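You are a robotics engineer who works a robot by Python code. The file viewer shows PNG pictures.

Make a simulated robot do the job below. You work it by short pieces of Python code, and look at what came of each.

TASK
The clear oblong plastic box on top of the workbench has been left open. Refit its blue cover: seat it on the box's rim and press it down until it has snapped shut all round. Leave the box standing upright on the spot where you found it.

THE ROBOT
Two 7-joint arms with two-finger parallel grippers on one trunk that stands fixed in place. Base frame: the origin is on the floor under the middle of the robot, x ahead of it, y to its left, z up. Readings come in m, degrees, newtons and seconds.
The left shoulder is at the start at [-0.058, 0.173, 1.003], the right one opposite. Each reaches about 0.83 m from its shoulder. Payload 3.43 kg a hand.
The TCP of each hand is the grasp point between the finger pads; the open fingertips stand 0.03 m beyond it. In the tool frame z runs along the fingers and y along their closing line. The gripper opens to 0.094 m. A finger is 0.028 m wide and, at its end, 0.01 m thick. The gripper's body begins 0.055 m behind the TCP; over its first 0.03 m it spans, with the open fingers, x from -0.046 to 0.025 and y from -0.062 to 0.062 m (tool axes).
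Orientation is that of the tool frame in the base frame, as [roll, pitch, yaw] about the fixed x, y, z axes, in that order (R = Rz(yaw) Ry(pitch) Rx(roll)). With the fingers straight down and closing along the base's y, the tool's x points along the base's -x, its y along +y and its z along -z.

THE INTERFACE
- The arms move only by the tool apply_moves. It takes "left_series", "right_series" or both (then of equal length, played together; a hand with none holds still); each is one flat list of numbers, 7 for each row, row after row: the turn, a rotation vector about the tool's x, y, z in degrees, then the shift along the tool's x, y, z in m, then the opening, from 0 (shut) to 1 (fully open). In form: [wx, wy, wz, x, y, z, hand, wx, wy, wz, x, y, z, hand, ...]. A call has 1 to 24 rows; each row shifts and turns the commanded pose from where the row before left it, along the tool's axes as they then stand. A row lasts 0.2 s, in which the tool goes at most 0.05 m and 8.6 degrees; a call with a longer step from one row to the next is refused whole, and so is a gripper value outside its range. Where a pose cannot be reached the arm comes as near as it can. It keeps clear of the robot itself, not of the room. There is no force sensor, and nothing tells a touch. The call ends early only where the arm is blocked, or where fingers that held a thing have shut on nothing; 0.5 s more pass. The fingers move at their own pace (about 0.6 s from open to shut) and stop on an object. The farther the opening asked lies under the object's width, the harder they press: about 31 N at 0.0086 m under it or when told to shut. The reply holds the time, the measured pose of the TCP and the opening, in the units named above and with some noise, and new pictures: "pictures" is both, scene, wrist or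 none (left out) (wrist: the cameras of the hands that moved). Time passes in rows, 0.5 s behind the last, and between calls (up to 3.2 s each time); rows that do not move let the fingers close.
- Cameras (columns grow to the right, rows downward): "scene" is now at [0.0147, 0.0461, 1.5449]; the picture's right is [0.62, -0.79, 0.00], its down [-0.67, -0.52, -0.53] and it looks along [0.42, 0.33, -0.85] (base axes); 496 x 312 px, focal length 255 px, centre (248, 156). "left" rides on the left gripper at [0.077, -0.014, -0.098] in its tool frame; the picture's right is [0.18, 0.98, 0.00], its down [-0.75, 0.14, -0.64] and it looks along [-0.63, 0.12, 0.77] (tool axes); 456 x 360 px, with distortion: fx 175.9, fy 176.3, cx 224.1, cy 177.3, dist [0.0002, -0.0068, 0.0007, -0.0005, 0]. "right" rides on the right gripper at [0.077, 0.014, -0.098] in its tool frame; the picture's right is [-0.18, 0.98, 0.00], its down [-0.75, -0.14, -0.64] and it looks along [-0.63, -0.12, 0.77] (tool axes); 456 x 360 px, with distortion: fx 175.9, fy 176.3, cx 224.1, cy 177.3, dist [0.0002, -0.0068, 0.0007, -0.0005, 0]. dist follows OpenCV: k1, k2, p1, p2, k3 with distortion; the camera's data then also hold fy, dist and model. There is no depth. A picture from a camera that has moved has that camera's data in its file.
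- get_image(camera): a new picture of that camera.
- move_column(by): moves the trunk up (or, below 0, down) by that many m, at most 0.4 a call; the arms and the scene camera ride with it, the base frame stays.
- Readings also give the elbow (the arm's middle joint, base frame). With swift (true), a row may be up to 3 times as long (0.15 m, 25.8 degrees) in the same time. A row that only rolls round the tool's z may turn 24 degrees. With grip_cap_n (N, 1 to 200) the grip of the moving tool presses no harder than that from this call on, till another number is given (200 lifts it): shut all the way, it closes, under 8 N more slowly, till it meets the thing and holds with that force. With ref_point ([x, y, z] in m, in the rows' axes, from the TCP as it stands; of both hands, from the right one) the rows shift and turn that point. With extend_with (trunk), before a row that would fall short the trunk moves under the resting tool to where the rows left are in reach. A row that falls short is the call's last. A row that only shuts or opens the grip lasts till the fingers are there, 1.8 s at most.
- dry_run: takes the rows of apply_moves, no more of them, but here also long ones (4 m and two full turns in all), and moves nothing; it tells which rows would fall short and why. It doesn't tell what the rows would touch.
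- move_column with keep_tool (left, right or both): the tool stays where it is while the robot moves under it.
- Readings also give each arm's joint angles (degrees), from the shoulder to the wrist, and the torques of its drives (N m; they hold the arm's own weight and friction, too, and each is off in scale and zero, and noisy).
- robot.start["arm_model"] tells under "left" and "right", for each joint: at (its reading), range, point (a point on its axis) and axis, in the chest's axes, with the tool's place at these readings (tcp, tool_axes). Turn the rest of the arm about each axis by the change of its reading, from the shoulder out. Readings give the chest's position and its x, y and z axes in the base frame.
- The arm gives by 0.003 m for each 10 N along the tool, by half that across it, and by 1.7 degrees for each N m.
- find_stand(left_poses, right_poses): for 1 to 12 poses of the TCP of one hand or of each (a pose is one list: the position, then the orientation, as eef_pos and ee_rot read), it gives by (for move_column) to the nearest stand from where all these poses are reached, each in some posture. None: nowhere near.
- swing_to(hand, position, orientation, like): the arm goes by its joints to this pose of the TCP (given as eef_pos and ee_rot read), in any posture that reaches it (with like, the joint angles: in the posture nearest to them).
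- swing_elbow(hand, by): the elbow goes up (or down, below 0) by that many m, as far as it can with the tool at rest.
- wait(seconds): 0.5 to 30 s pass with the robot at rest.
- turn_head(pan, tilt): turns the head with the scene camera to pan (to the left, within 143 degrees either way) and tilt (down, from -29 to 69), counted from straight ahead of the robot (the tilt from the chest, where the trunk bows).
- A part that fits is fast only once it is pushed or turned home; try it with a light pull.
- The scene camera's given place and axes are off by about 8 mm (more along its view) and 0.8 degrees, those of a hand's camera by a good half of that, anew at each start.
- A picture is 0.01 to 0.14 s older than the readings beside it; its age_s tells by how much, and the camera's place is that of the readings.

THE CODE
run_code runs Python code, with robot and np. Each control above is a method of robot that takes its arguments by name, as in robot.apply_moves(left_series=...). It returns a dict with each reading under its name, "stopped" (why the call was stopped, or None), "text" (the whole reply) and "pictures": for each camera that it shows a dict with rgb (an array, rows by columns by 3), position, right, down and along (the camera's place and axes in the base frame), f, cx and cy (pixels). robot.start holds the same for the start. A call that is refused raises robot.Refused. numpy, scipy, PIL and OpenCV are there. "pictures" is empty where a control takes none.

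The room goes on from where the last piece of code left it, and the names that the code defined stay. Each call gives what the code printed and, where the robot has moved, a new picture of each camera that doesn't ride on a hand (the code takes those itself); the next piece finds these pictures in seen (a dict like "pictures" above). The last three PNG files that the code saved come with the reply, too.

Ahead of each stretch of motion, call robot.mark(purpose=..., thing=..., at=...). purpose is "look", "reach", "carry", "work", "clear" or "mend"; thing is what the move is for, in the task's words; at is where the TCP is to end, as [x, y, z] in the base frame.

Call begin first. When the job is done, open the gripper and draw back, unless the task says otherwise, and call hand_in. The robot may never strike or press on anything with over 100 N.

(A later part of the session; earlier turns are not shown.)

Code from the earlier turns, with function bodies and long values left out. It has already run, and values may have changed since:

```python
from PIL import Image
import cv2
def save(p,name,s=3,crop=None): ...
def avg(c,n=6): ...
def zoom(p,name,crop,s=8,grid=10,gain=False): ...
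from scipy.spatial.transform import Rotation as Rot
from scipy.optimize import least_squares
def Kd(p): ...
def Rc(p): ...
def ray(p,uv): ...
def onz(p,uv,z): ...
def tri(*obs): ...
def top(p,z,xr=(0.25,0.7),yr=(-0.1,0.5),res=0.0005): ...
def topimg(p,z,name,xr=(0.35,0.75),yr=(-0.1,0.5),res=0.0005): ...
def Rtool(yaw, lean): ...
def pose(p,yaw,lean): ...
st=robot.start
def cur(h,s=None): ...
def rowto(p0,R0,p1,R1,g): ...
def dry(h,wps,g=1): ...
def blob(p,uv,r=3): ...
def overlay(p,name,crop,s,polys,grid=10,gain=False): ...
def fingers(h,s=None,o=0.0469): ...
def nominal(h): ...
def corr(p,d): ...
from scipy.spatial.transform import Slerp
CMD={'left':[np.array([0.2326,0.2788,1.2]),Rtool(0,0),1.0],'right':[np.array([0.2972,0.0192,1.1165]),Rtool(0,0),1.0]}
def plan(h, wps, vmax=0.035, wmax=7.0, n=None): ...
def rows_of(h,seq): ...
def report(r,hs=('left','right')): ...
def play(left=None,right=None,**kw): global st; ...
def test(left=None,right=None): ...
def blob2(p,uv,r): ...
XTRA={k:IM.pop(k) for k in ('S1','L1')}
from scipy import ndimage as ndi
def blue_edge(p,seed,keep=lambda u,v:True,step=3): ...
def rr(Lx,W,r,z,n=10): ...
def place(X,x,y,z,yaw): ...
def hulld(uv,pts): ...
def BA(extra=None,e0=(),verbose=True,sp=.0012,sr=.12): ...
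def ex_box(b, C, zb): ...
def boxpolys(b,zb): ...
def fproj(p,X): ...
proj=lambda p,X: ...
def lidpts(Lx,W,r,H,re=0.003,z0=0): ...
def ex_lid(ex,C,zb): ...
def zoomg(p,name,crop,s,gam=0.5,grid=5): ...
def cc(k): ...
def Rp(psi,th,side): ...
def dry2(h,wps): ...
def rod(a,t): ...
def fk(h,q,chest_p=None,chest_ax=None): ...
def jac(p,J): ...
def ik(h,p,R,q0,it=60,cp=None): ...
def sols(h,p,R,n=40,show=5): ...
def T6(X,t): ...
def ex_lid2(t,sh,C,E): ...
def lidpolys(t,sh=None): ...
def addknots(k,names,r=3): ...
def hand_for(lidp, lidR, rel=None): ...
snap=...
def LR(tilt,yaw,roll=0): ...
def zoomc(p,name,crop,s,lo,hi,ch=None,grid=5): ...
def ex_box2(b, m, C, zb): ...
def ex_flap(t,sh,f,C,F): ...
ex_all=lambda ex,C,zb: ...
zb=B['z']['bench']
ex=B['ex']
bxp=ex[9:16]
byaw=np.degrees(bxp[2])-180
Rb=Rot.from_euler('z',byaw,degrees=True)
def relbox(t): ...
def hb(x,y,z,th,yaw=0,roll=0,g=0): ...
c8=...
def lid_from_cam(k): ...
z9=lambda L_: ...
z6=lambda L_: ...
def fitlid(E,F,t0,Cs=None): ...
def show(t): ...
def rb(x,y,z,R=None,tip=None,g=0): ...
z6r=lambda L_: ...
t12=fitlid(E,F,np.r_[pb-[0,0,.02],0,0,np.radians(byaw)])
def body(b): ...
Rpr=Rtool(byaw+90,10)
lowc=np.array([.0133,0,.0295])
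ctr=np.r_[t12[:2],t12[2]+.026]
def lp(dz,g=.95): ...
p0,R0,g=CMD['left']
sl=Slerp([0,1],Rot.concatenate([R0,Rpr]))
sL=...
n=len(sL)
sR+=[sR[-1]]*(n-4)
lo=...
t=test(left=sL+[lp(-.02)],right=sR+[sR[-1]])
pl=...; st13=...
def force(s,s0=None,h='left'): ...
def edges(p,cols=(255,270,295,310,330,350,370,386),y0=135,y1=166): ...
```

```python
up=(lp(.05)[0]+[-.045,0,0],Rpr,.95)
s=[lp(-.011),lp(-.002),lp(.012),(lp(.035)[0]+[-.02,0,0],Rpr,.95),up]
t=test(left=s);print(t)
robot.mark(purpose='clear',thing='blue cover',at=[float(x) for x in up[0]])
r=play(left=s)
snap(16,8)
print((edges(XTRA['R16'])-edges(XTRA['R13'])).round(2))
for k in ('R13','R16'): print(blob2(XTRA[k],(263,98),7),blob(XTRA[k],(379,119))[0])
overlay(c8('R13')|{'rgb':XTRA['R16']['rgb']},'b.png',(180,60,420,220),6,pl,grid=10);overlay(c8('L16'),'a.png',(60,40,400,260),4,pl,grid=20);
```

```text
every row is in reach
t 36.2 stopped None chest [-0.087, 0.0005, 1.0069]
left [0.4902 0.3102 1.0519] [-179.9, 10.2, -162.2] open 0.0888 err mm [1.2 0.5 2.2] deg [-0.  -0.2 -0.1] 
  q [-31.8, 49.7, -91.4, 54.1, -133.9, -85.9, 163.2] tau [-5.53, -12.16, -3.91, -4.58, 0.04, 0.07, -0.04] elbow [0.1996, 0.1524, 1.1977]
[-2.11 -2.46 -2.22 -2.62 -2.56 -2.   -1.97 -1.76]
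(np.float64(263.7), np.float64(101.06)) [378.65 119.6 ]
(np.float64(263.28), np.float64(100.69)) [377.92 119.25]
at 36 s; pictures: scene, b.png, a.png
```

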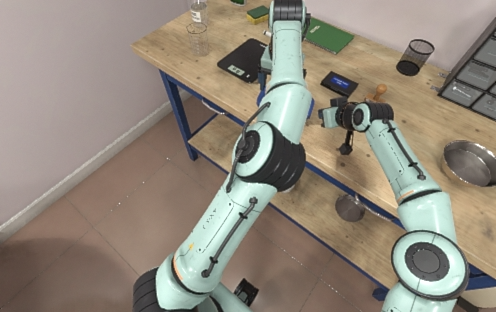

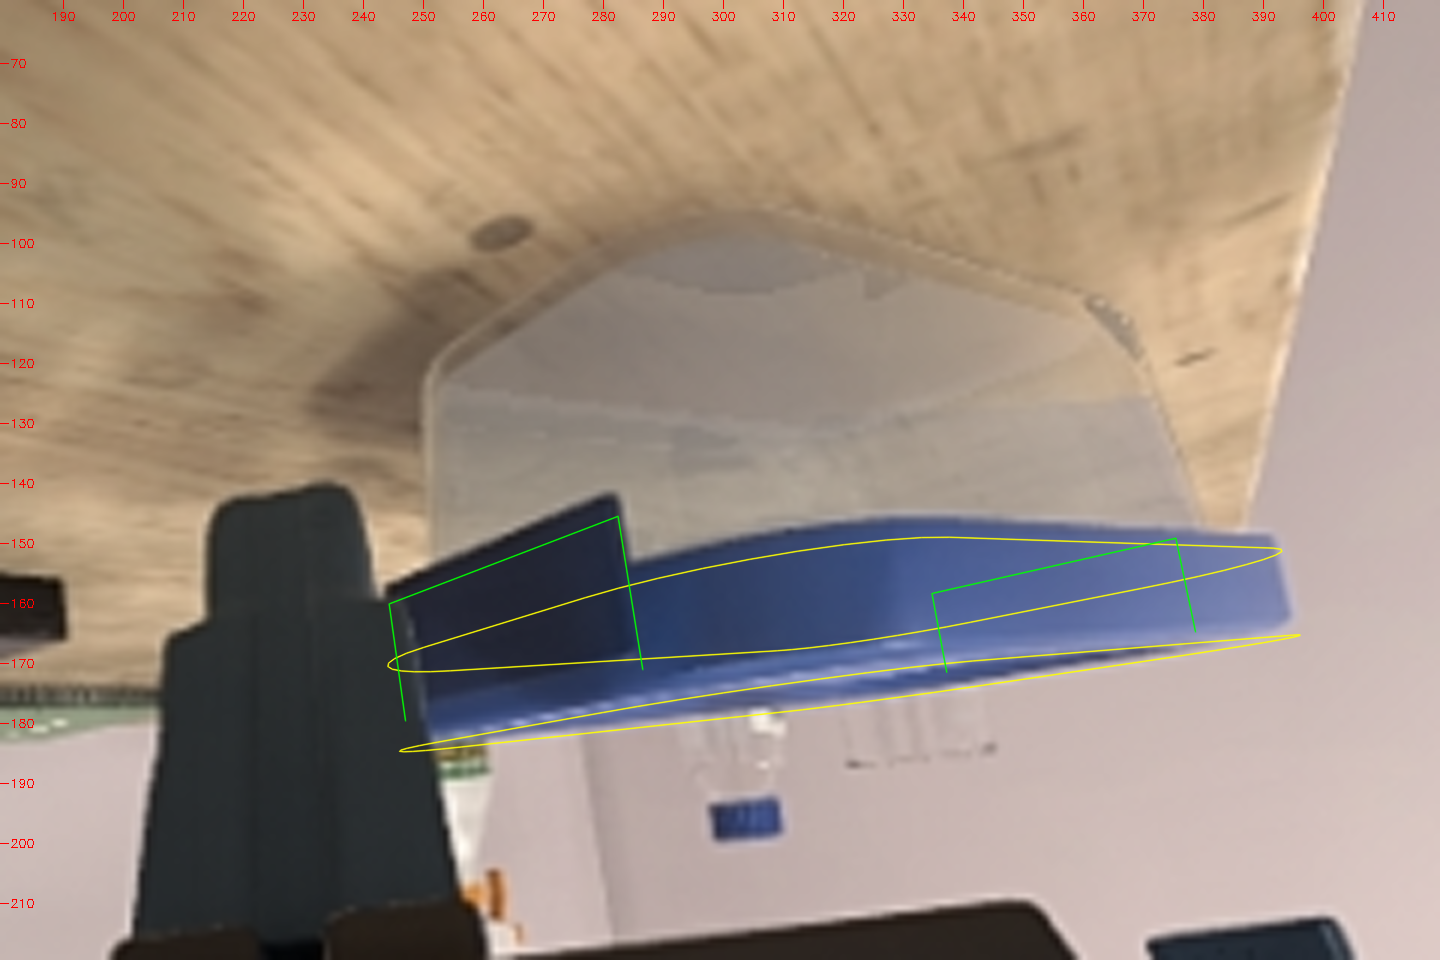

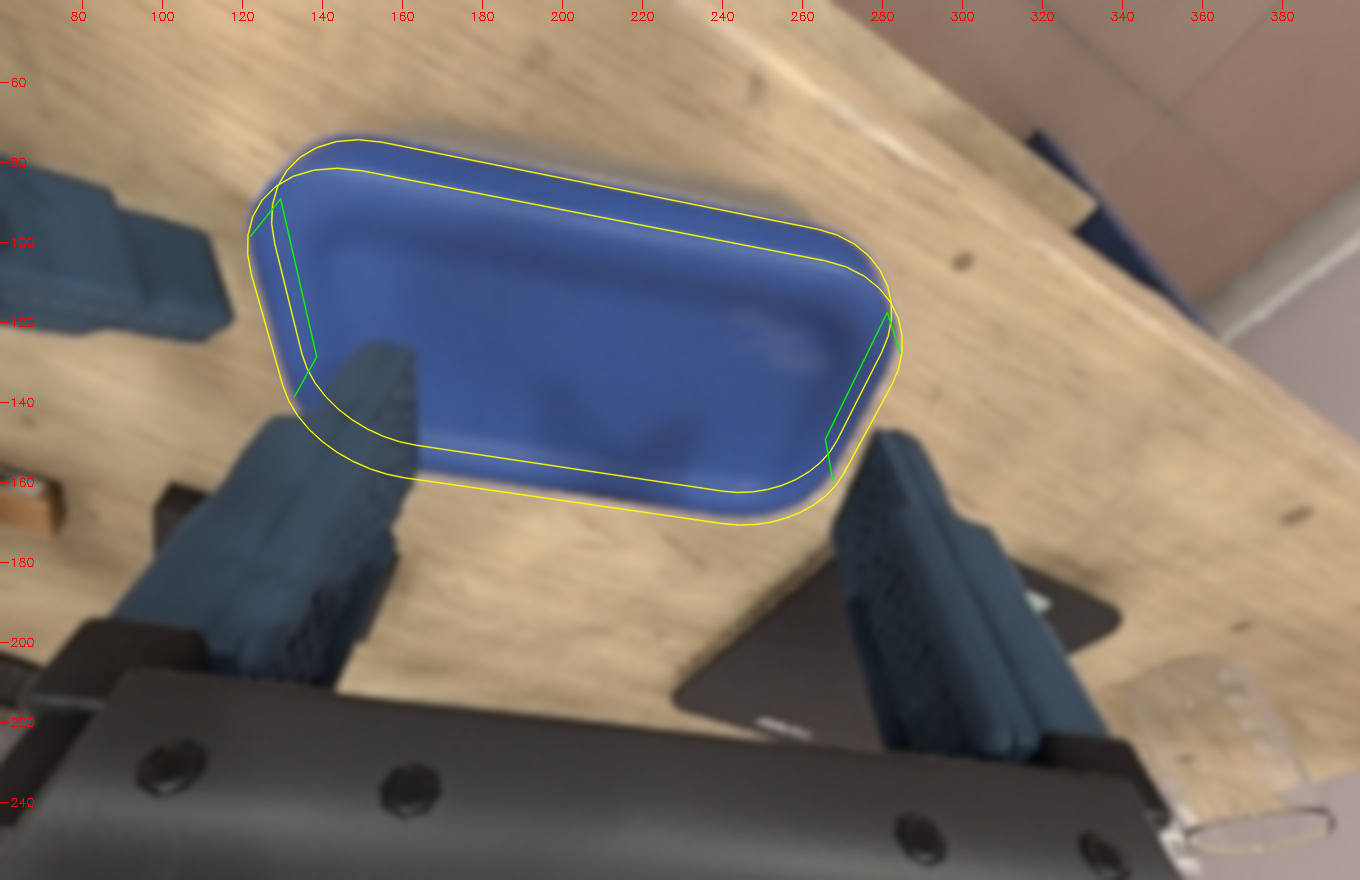

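```python
t16=t12.copy();t16[2]-=.0026;t16[:3]+=Rb.apply([0,.0005,0])
Rq=Rp(55,20,1);og=.42;oo=.039
sgn=-np.sign(Rq.apply([0,1,0])[2]);tipq=np.array([0,sgn*oo/2,.029])
dirb=Rb.inv().apply([np.cos(np.radians(55)),np.sin(np.radians(55)),0])[:2]
cpt=np.array([49.5,-18.3])-30.9*dirb
def rq(ins,z): return rb(*(cpt+ins*dirb),z,Rq,tipq,og)
p0,R0,_=CMD['right'];sl=Slerp([0,1],Rot.concatenate([R0,Rq]))
pre=rq(-14,-17)
sR=plan('right',[(p0*.7+pre[0]*.3+[0,-.02,.002],sl(.3),.1),(p0*.3+pre[0]*.7+[0,-.022,.002],sl(.7),.3),pre],wmax=8.2)+[rq(-6,-17),rq(1,-17),rq(5,-17)]
from scipy.spatial import cKDTree
Ld=cKDTree(T6(np.vstack([np.vstack([rr(ex[3],ex[4],ex[5],z,30),[[ex[3]/2,y,z] for y in np.linspace(-.025,.025,20)]]) for z in (.009,.017,.026)]+[[[ex[3]/2,y,0] for y in np.linspace(-.025,.025,20)]]),t16))
cl=[round(float(Ld.query(p+R.apply([[a,b*(g*.047+c),z] for a in(-.014,0,.014) for b in(-1,1) for c in(0,.012) for z in(.03,.01,-.01)]))[0].min()),3) for p,R,g in sR]
sL=plan('left',[([.40,.34,1.10],Rpr,.95)],n=7);sL+=[sL[-1]]*(len(sR)-7)
t=test(left=sL,right=sR);print(len(sR),t,cl,sR[-1][0])
if 'every' in t and min(cl[:-3])>.007:
    robot.mark(purpose='reach',thing='blue cover',at=[float(x) for x in sR[-1][0]])
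    r=play(left=sL,right=sR)
    snap(17,8)
    pl=lidpolys(t16)
    overlay(c8('R17'),'b.png',(80,0,330,240),5,pl,grid=10);overlay(c8('L17'),'a.png',(60,60,320,240),5,pl,grid=20);
```

```text
16 every row is in reach [0.014, 0.016, 0.018, 0.02, 0.017, 0.014, 0.013, 0.013, 0.014, 0.011, 0.01, 0.012, 0.013, 0.009, 0.007, 0.007] [0.50199557 0.21212577 0.97083212]
t 39.7 stopped None chest [-0.0868, 0.0006, 1.007]
left [0.4014 0.3401 1.1006] [-180.0, 10.1, -162.2] open 0.0888 err mm [1.4 0.1 0.6] deg [ 0.  -0.1 -0.1] 
  q [-46.8, 44.3, -108.6, 72.2, -136.5, -86.8, 150.7] tau [-4.34, -7.29, -3.95, -4.61, 0.1, 0.11, -0.09] elbow [0.1517, 0.1264, 1.2462]
right [0.5016 0.212  0.9739] [110.0, 0.1, 145.1] open 0.038 err mm [-0.4 -0.1  3.1] deg [-0.1 -0.1  0.1] 
  q [-9.5, 51.5, 32.0, 85.2, -5.3, -7.7, 44.9] tau [-7.76, -16.91, 5.94, -5.11, -0.12, -0.69, 0.21] elbow [0.2313, -0.1768, 1.1464]
at 40 s; pictures: scene, b.png, a.png
```

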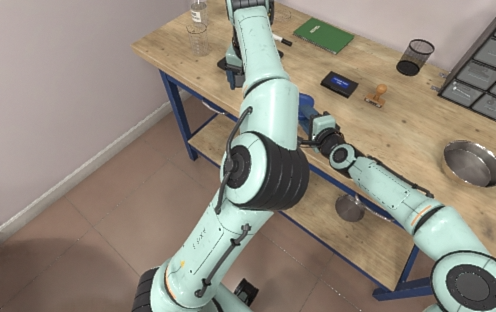

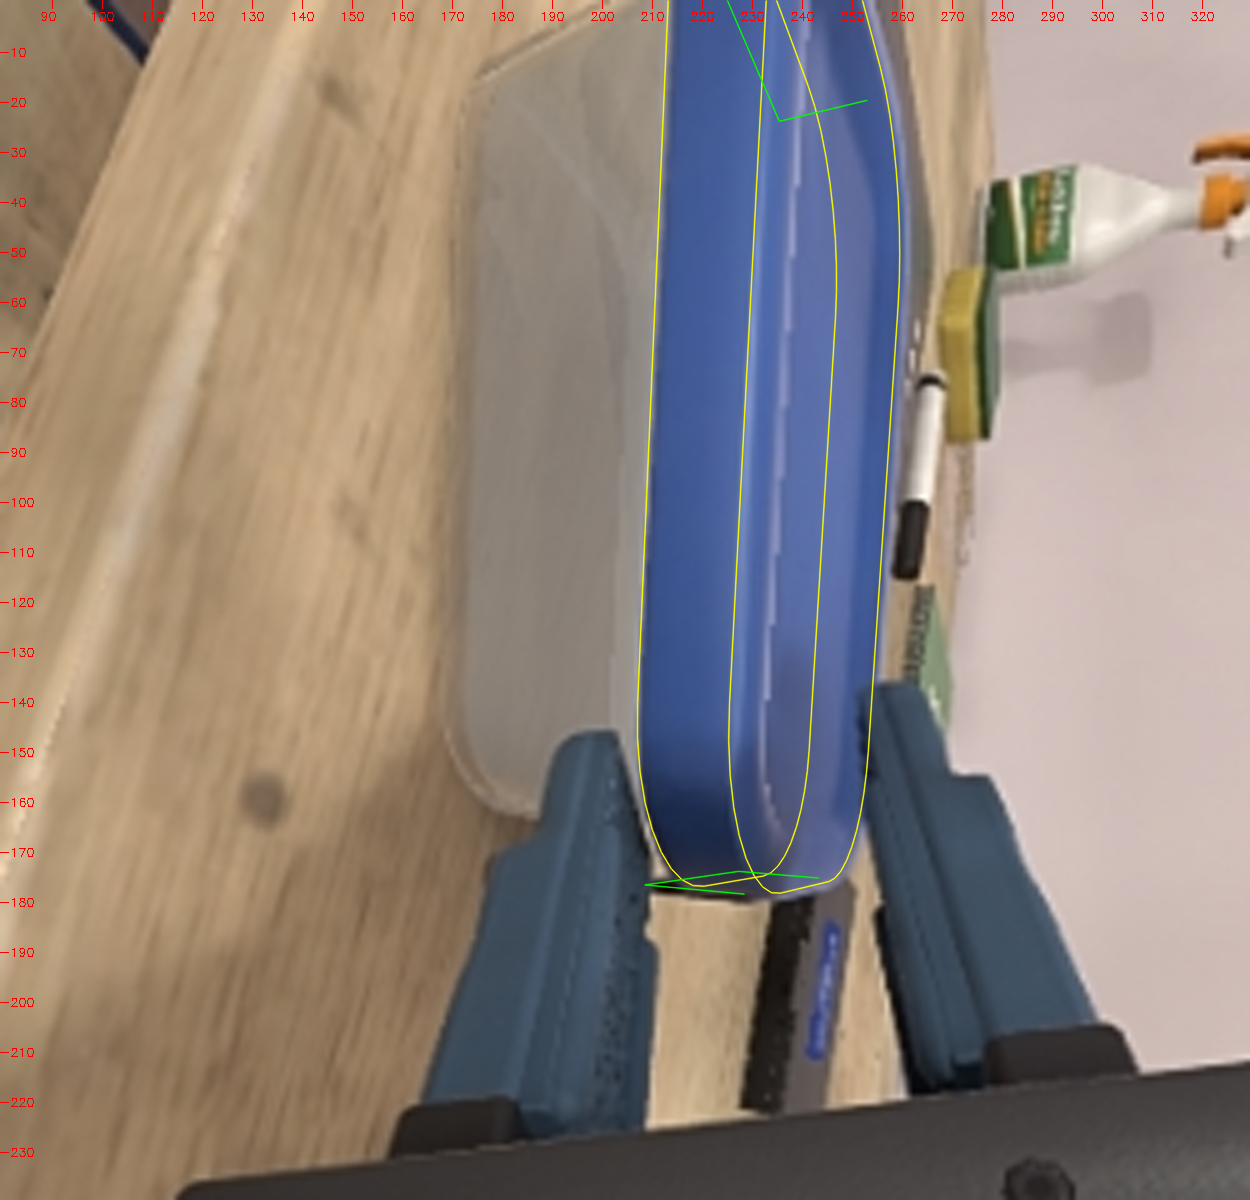

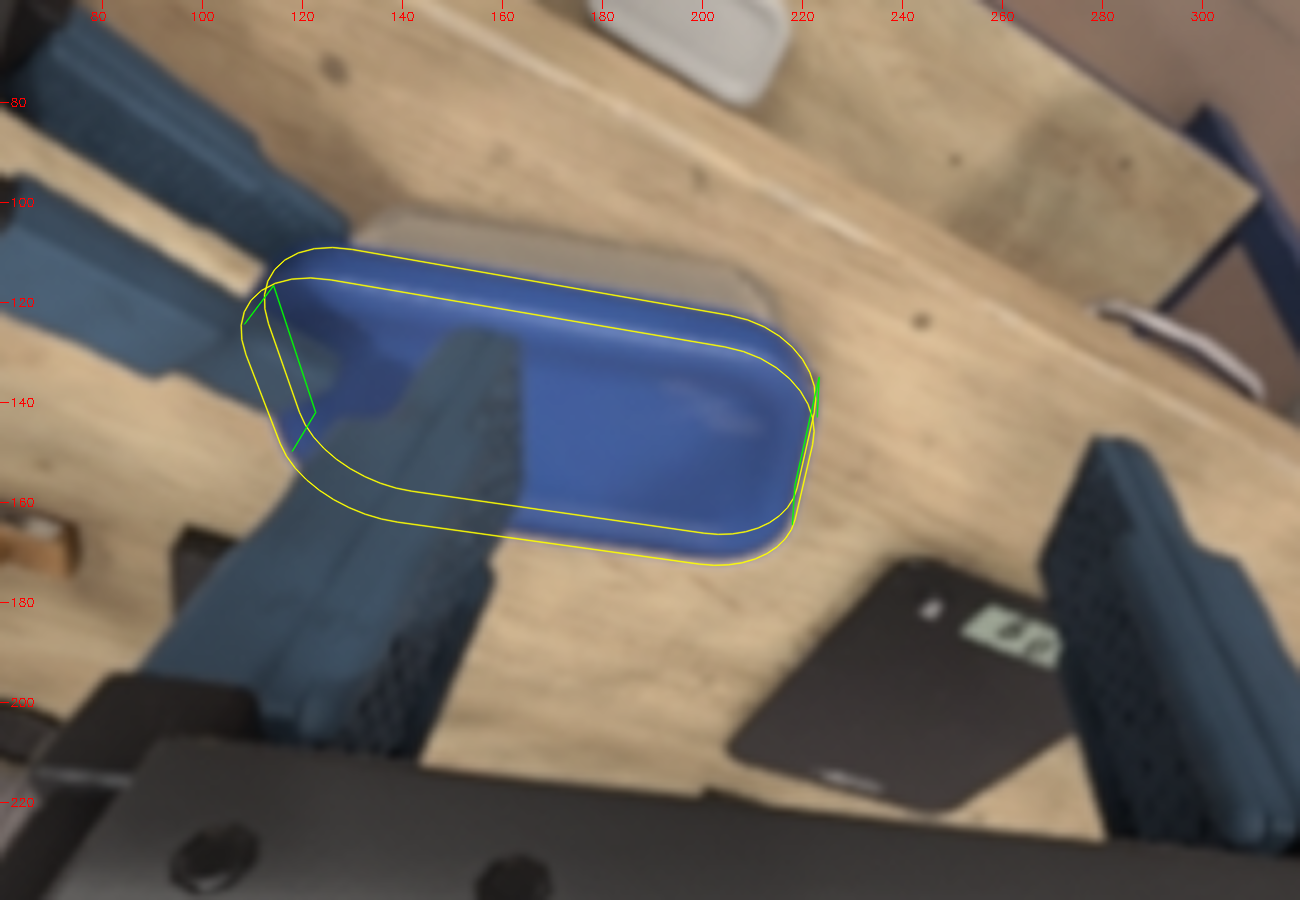

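```python
robot.mark(purpose='work',thing='blue cover',at=[float(x) for x in rq(7,-11)[0]])
r=play(right=[rq(5.3,-15),rq(6,-13),rq(7,-11)])
snap(18,8)
bx2=bxp.copy();bx2[:2]+=Rb.apply([-.004,0,0])[:2]
m=ex[28:34];bot=[(place(rr(bx2[3]-2*m[3],bx2[4]-2*m[4],m[5],0.001),bx2[0],bx2[1],zb,bx2[2]),(255,0,0))]
a=overlay(c8('R17'),'b.png',(120,0,280,200),5,bot,grid=10);b=overlay(c8('R18'),'b.png',(120,0,280,200),5,bot+pl[:1],grid=10)
Image.fromarray(np.hstack([a,b])).save('b.png')
a=zoom(XTRA['L17'],'a.png',(100,85,240,180),6);b=zoom(XTRA['L18'],'a.png',(100,85,240,180),6);Image.fromarray(np.vstack([a,b])).save('a.png')
```

```text
t 40.8 stopped None chest [-0.0868, 0.0006, 1.007]
right [0.5025 0.2133 0.9777] [110.2, 0.2, 144.9] open 0.038 err mm [-0.6 -0.5  0.9] deg [-0.3 -0.  -0.1] 
  q [-10.2, 51.3, 31.5, 84.5, -4.8, -7.1, 45.1] tau [-7.88, -16.92, 6.34, -5.29, -0.24, -0.82, 0.12] elbow [0.2306, -0.1694, 1.1527]
at 41 s; pictures: scene, b.png, a.png
```

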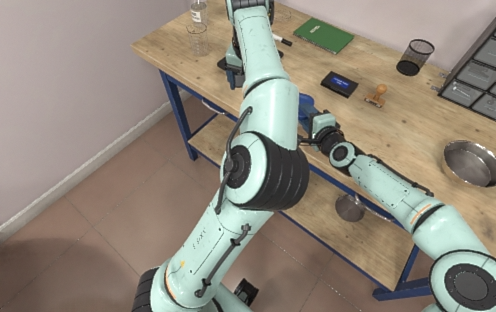

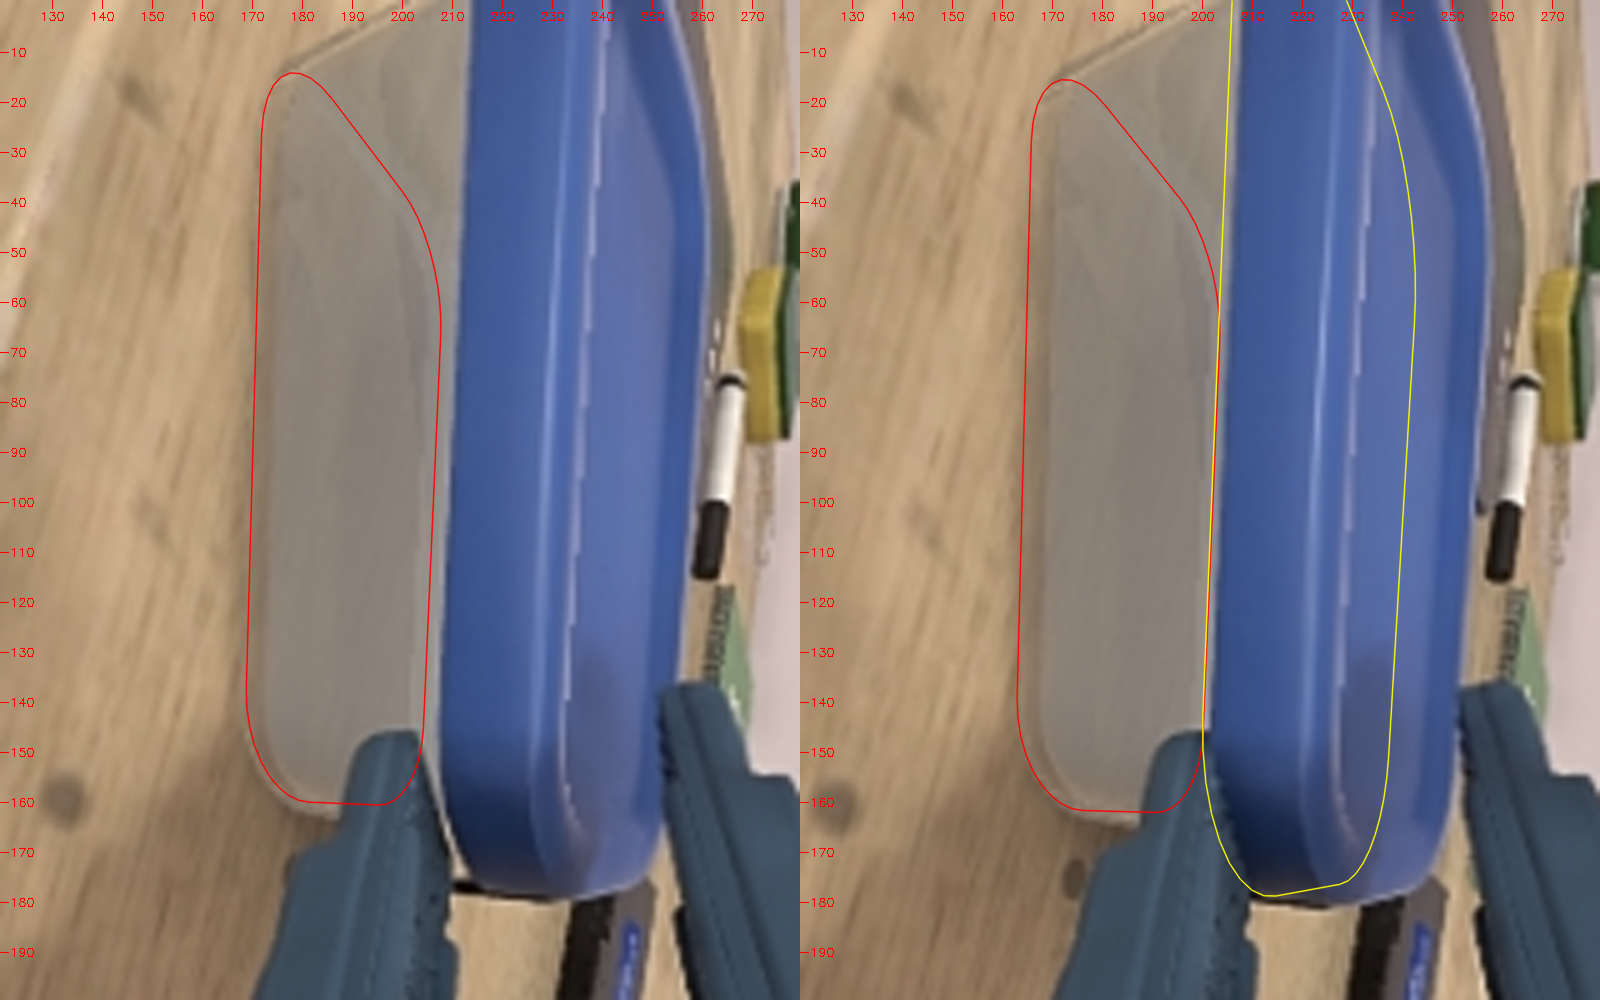

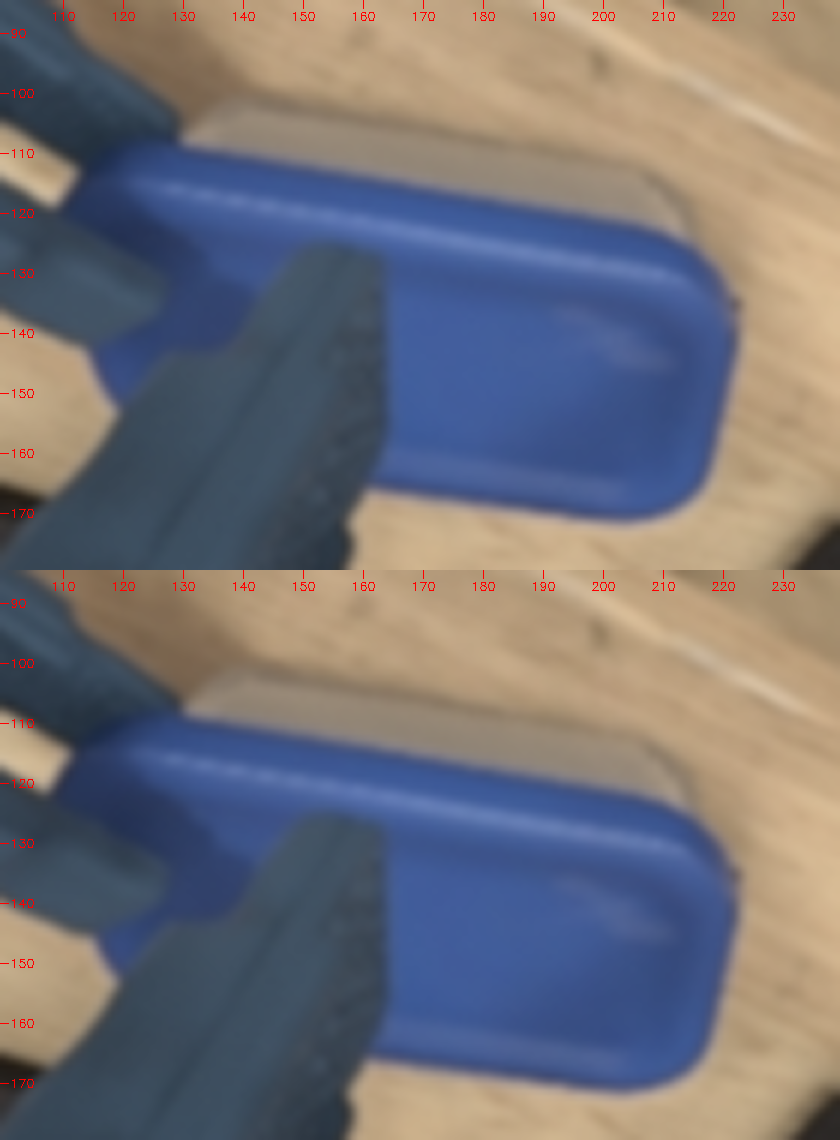

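```python
r=play(right=[rq(8,-8.7),rq(9.3,-6.5)])
snap(19,8)
a=overlay(c8('R18'),'b.png',(120,0,280,200),5,bot+pl[:1],grid=10);b=overlay(c8('R19'),'b.png',(120,0,280,200),5,bot+pl[:1],grid=10)
Image.fromarray(np.hstack([a,b])).save('b.png')
a=zoom(XTRA['L18'],'a.png',(100,85,240,180),6);b=zoom(XTRA['L19'],'a.png',(100,85,240,180),6);Image.fromarray(np.vstack([a,b])).save('a.png')
```

```text
t 41.6 stopped None chest [-0.0868, 0.0006, 1.007]
right [0.5049 0.2145 0.9811] [110.1, 0.1, 145.0] open 0.0377 err mm [ 0.4 -1.1 -0.2] deg [-0.1 -0.  -0. ] 
  q [-10.7, 51.0, 31.2, 83.8, -4.5, -6.3, 45.2] tau [-7.79, -16.98, 6.18, -5.18, -0.12, -0.8, 0.16] elbow [0.2303, -0.1717, 1.154]
at 42 s; pictures: scene, b.png, a.png
```

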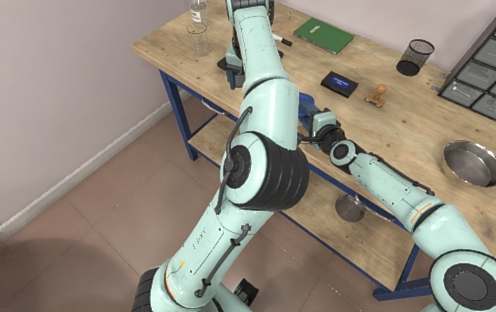

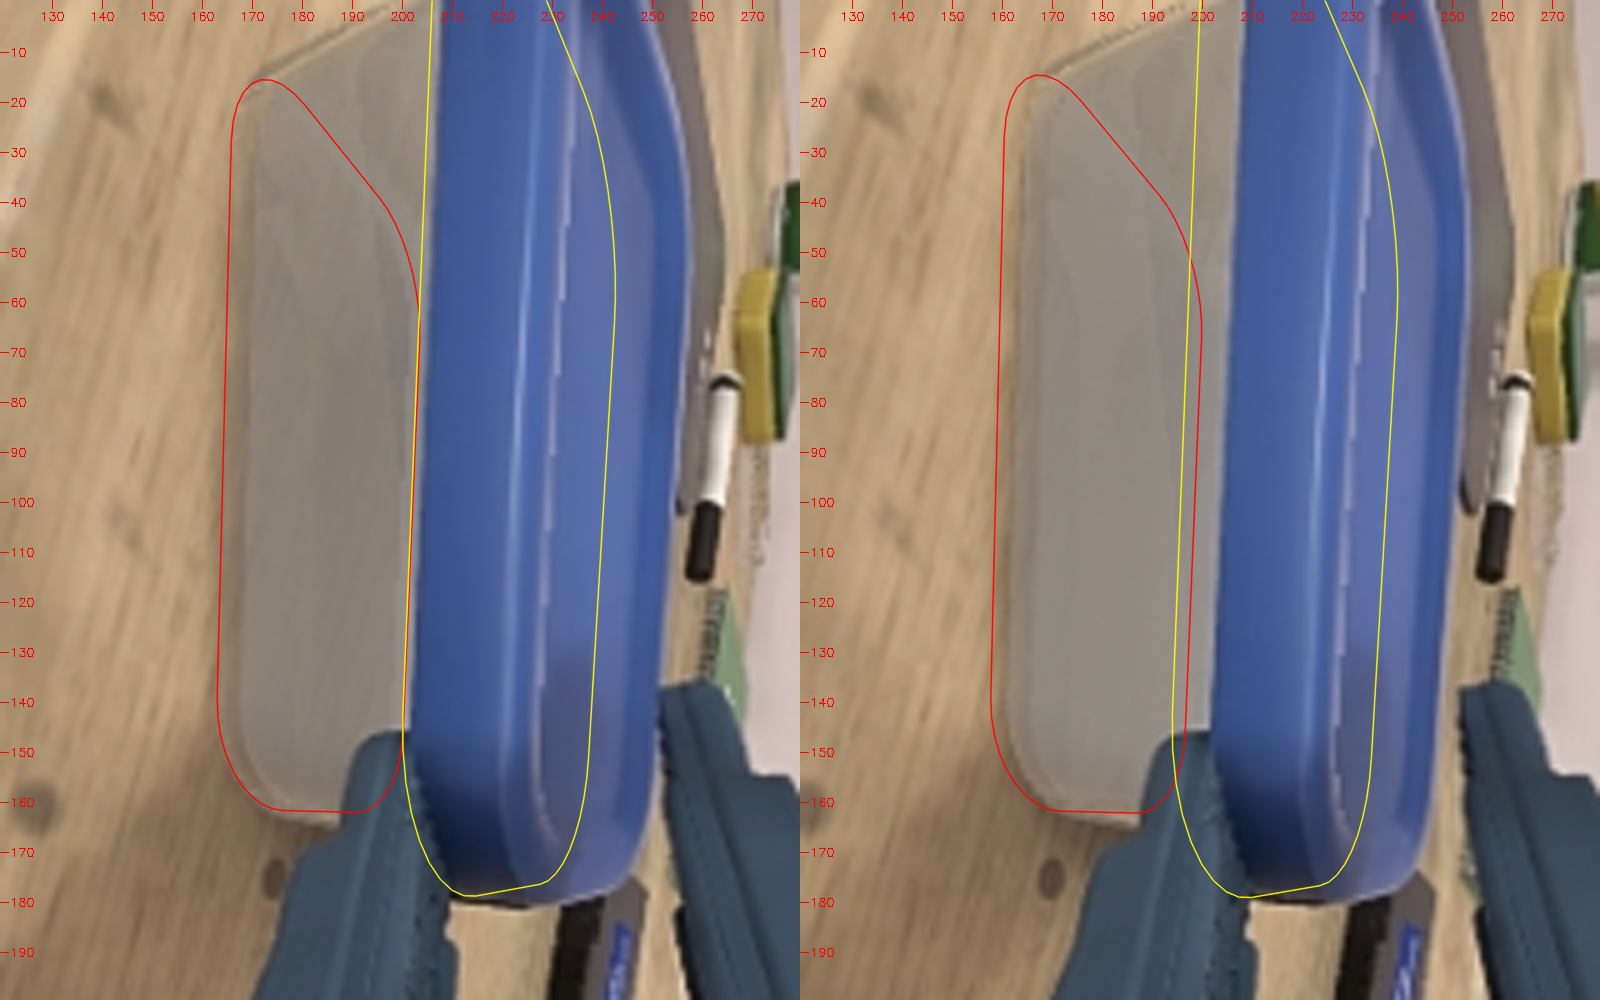

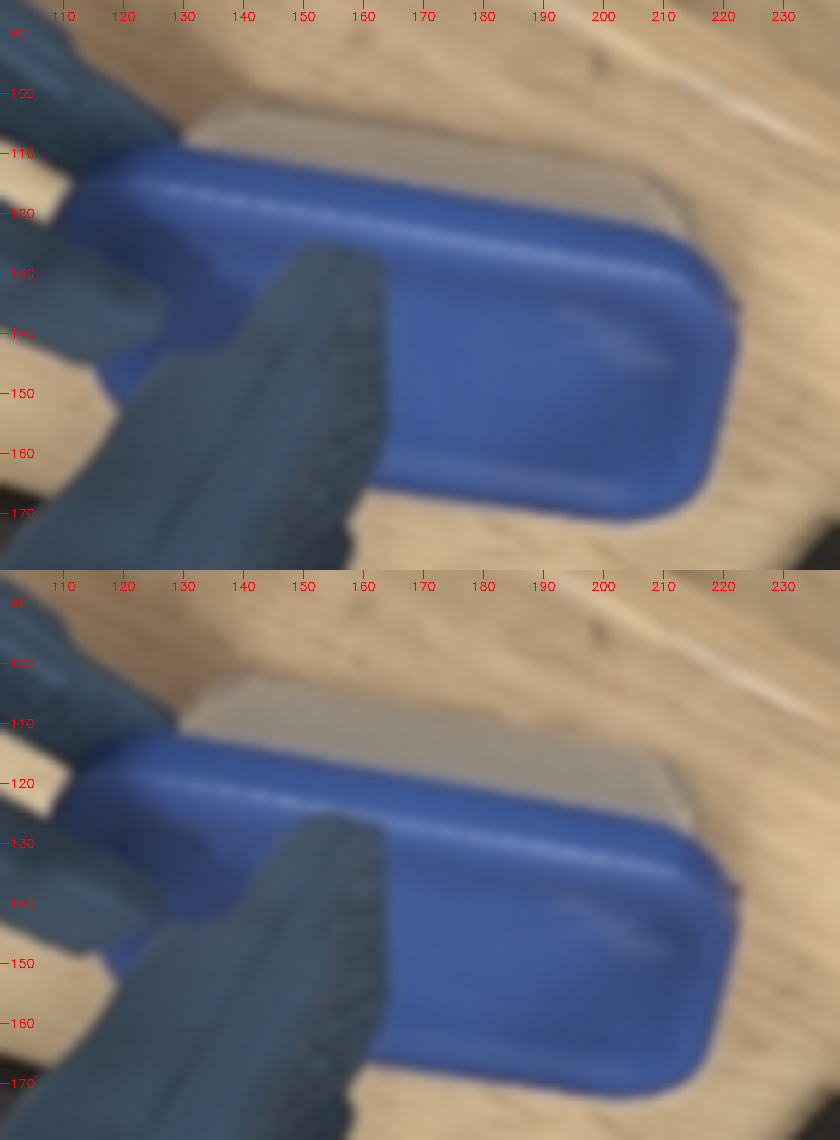

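```python
snap(19,16,('left','right'))
def warp(k,T,ys,zs):
    # view of the box's near wall plane, in a frame that moves with T
    Xs,Zs=np.meshgrid(ys,zs); Y=-(bx2[4]/2-m[4])-(m[4]-m[2])*Zs/.055
    Q=np.stack([Xs.ravel(),Y.ravel(),Zs.ravel()],1); Q=T(Q); W=Rb.apply(Q)+[bx2[0],bx2[1],zb]
    uv=fproj(CC[k],W).reshape(*Xs.shape,2).astype(np.float32)
    return cv2.remap(XTRA[k]['rgb'].astype(np.float32),uv[...,0],uv[...,1],cv2.INTER_CUBIC)
CC={k:c8(k) for k in ('R17','R19','L17','L19')}
# register R19 on R17 with the bare bench texture
gx,gy=np.meshgrid(np.arange(.453,.50,.0007),np.arange(.20,.33,.0007));Wp=np.stack([gx.ravel(),gy.ravel(),np.full(gx.size,zb)],1)
u7=fproj(CC['R17'],Wp);ok=(u7[:,0]<158)&(u7[:,1]>6)&(u7[:,1]<190);Wp=Wp[ok]
def hp(k): g=XTRA[k]['rgb'].mean(2);return ndi.gaussian_filter(g,.8)-ndi.gaussian_filter(g,4)
h7,h9=hp('R17'),hp('R19');sm=lambda h,uv:ndi.map_coordinates(h,[uv[:,1],uv[:,0]],order=1)
far=np.array([(lambda o,v:o+v*d)(*ray(CC['R17'],(a_,b_))) for a_ in range(280,335) for b_ in range(26,58) for d in (1.0,)])
Wp=np.vstack([Wp,far]);v7=sm(h7,fproj(CC['R17'],Wp))
f=least_squares(lambda d:np.r_[(sm(h9,fproj(corr(CC['R19'],d),Wp))-v7)/5,d/np.r_[[.001]*3,[.003]*3]],np.zeros(6),diff_step=None,x_scale=.001,loss='soft_l1');print((f.x*1e3).round(2));CC['R19']=corr(CC['R19'],f.x)
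CC['L19']=dict(CC['L17'],rgb=XTRA['L19']['rgb'])
TT={}
for i in ('17','19'):
    E={'R'+i:blue_edge(XTRA['R'+i],(218,80),lambda u,v:(3<v<140 and u<225) or (v>172 and 224<u<246),5),'L'+i:blue_edge(XTRA['L'+i],(190,145),lambda u,v:(u>168 and not(u>218 and v<142)) or (u>133 and v<122),3)}
    TT[i]=fitlid(E,{'R'+i:[]}|{},t16,CC) if False else least_squares(lambda t:ex_lid2(t,ex[3:9],CC,E),t16,loss='soft_l1',x_scale='jac').x;print(i,relbox(TT[i]),{k:len(v) for k,v in E.items()})
piv=np.array([0,bx2[4]/2-m[4],0]);ys=np.arange(-.1,.1,.0002);zs=np.arange(.06,-.012,-.0002)
ims=[warp('R17',lambda Q:Q,ys,zs),warp('R19',lambda Q:Rot.from_euler('x',-3.1,degrees=True).apply(Q-piv)+piv,ys,zs),warp('R19',lambda Q:Q,ys,zs)]
a=np.clip((np.vstack(ims)-90)*2.4,0,255).astype(np.uint8).copy()
for x in range(100,1000,100): cv2.line(a,(x,0),(x,a.shape[0]),(255,0,0),1)
for j in range(3): cv2.line(a,(0,j*len(zs)+300),(1000,j*len(zs)+300),(255,0,0),1)
Image.fromarray(a).save('a.png')
```

```text
[-0.63  0.75 -2.11 -1.47  0.53  1.09]
17 (array([ -2.7,  -3.8, -18.8]), array([-1.59,  0.32,  0.46])) {'R17': 28, 'L17': 53}
19 (array([ -3.3,  -1.6, -17. ]), array([-4.57, -0.08, -0.52])) {'R19': 30, 'L19': 52}
at 42 s; pictures: a.png
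```

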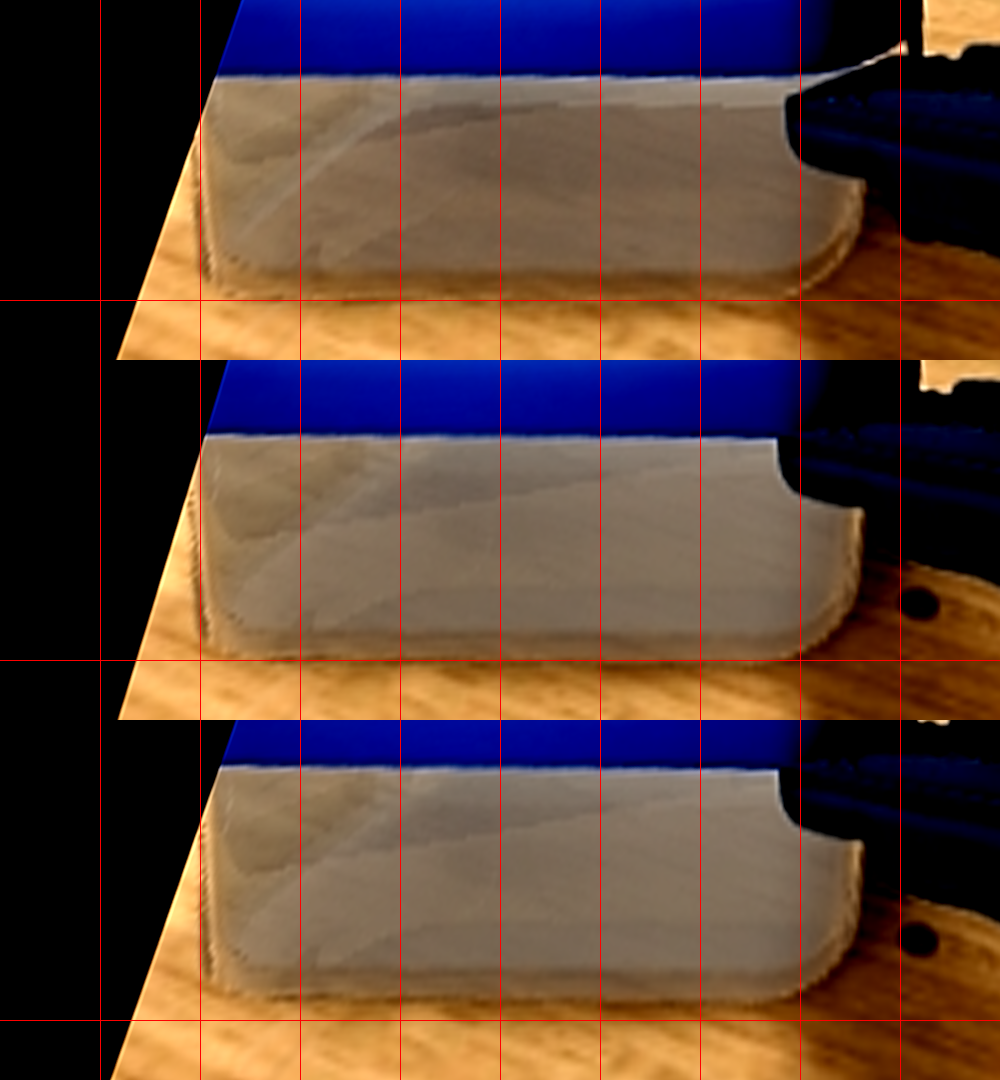

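```python
end=(rq(-75,45)[0],Rq,1.0)
s=[rq(8,-8.7),rq(6.8,-11),rq(5.8,-13.5),rq(5,-16),rq(-3,-17),rq(-22,-15),(rq(-45,0)[0],Rq,.55),(rq(-65,28)[0],Rq,.8),end]
t=test(right=s);print(t)
if 'every' in t:
    robot.mark(purpose='clear',thing='blue cover',at=[float(x) for x in end[0]])
    r=play(right=s)
    snap(20,8)
    CC['L20']=CC['L17']
    a=zoom(XTRA['L17'],'a.png',(100,85,240,180),6);b=zoom(XTRA['L20'],'a.png',(100,85,240,180),6);Image.fromarray(np.vstack([a,b])).save('a.png')
    overlay(c8('R20'),'b.png',(60,0,340,220),5,pl+bot,grid=20)
    E={'L20':blue_edge(XTRA['L20'],(190,145),lambda u,v:(u>168 and not(u>218 and v<142)) or (u>133 and v<122),3)}
    d=ex_lid2(TT['17'],ex[3:9],CC,E)*.7;print('px off from before the pull',abs(d).mean().round(2),abs(d).max().round(2))
```

```text
every row is in reach
t 43.8 stopped None chest [-0.0868, 0.0006, 1.007]
right [0.4556 0.1456 1.0318] [110.0, 0.1, 144.8] open 0.0934 err mm [-0.5 -1.  -1. ] deg [-0.1 -0.1 -0.2] 
  q [0.9, 35.3, 39.5, 102.2, -3.9, -7.5, 47.2] tau [-5.91, -14.98, 6.28, -5.48, -0.19, -0.74, 0.17] elbow [0.1841, -0.2402, 1.2096]
px off from before the pull 0.2 0.74
at 44 s; pictures: scene, a.png, b.png
```

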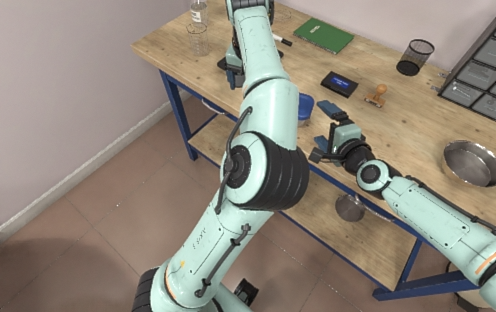

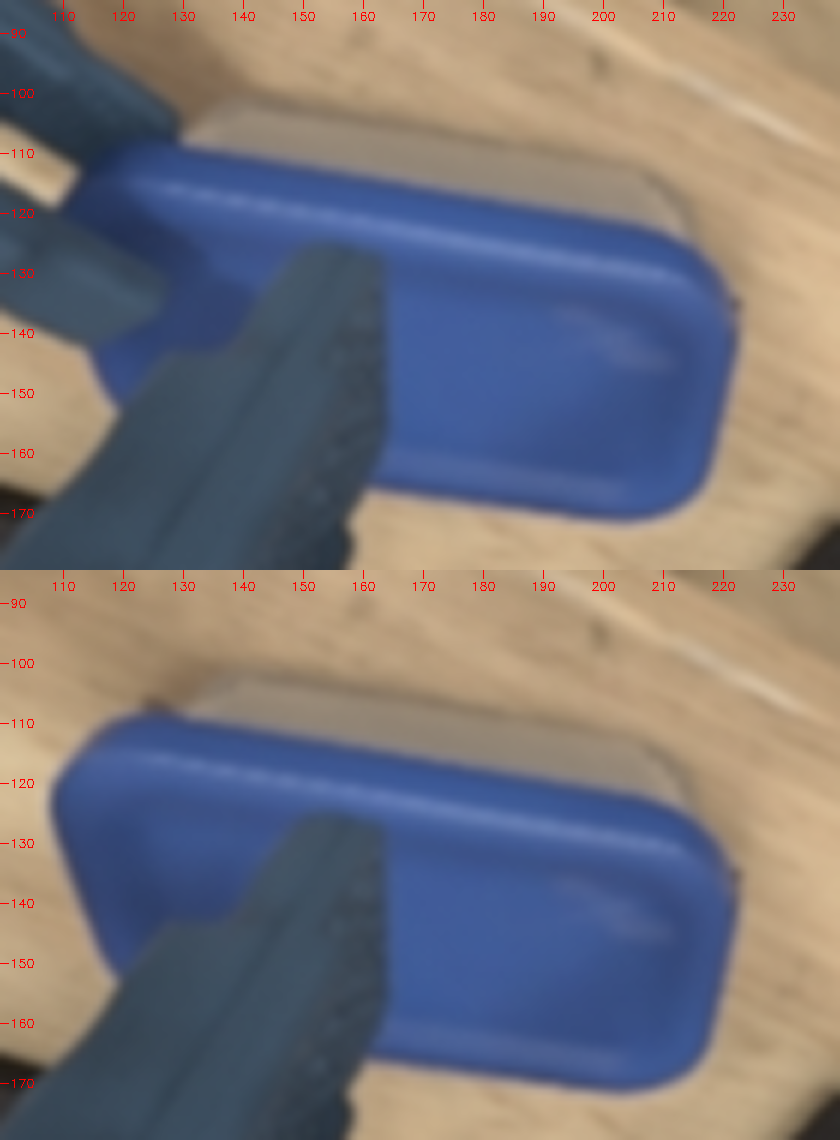

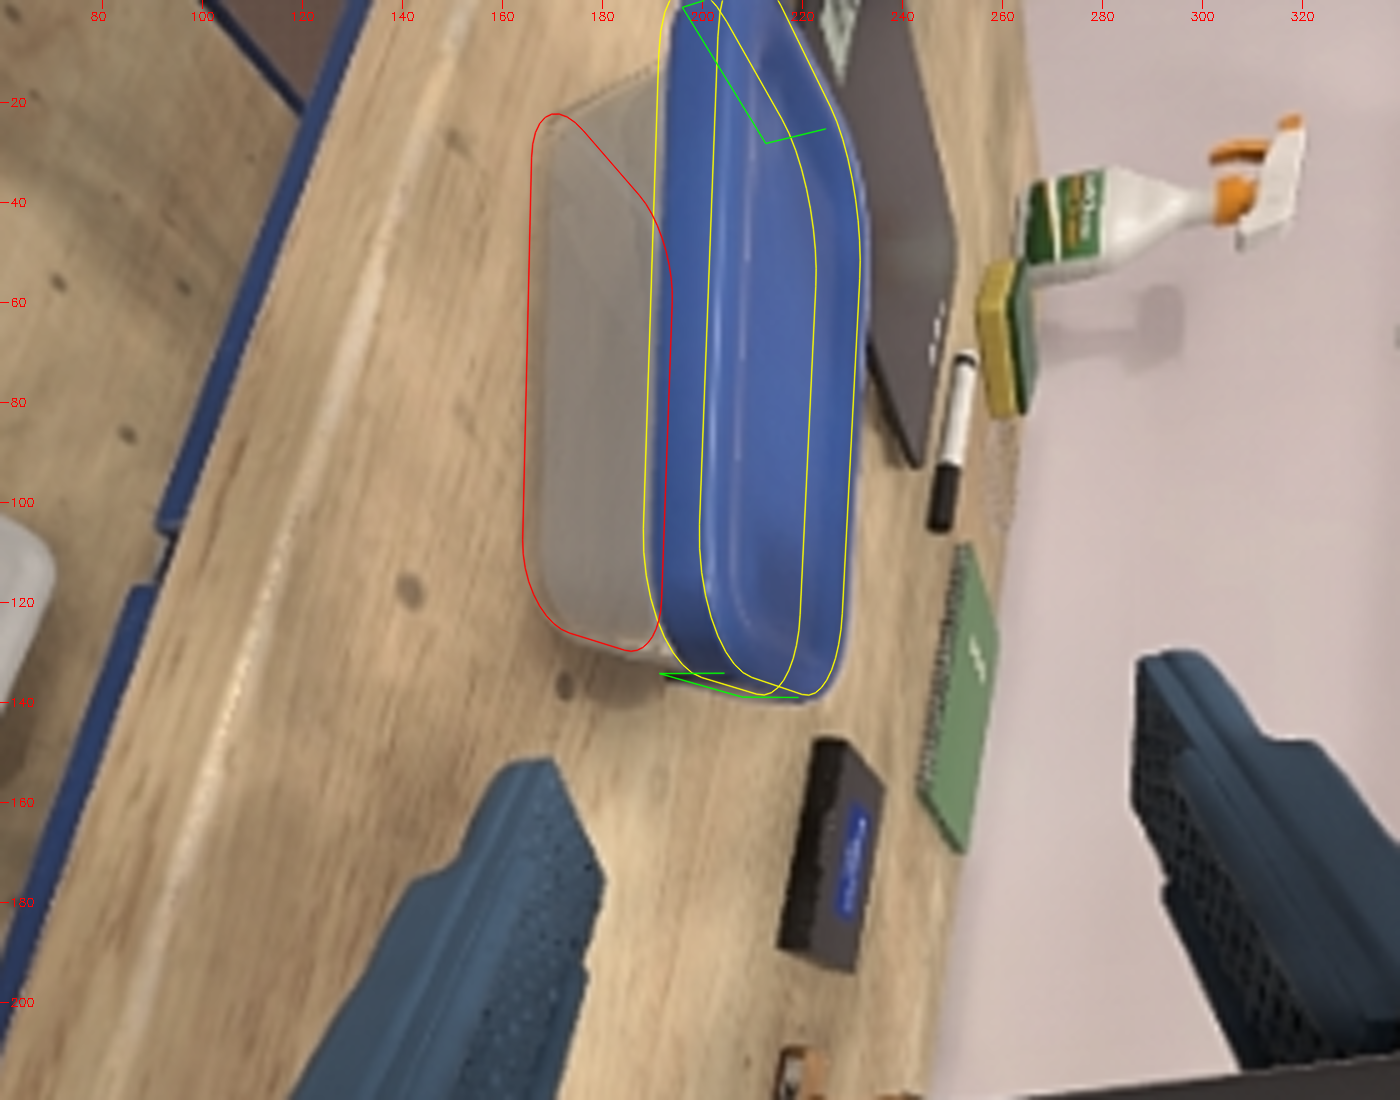

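Request:
hand_in()

```text
Handed in.
```

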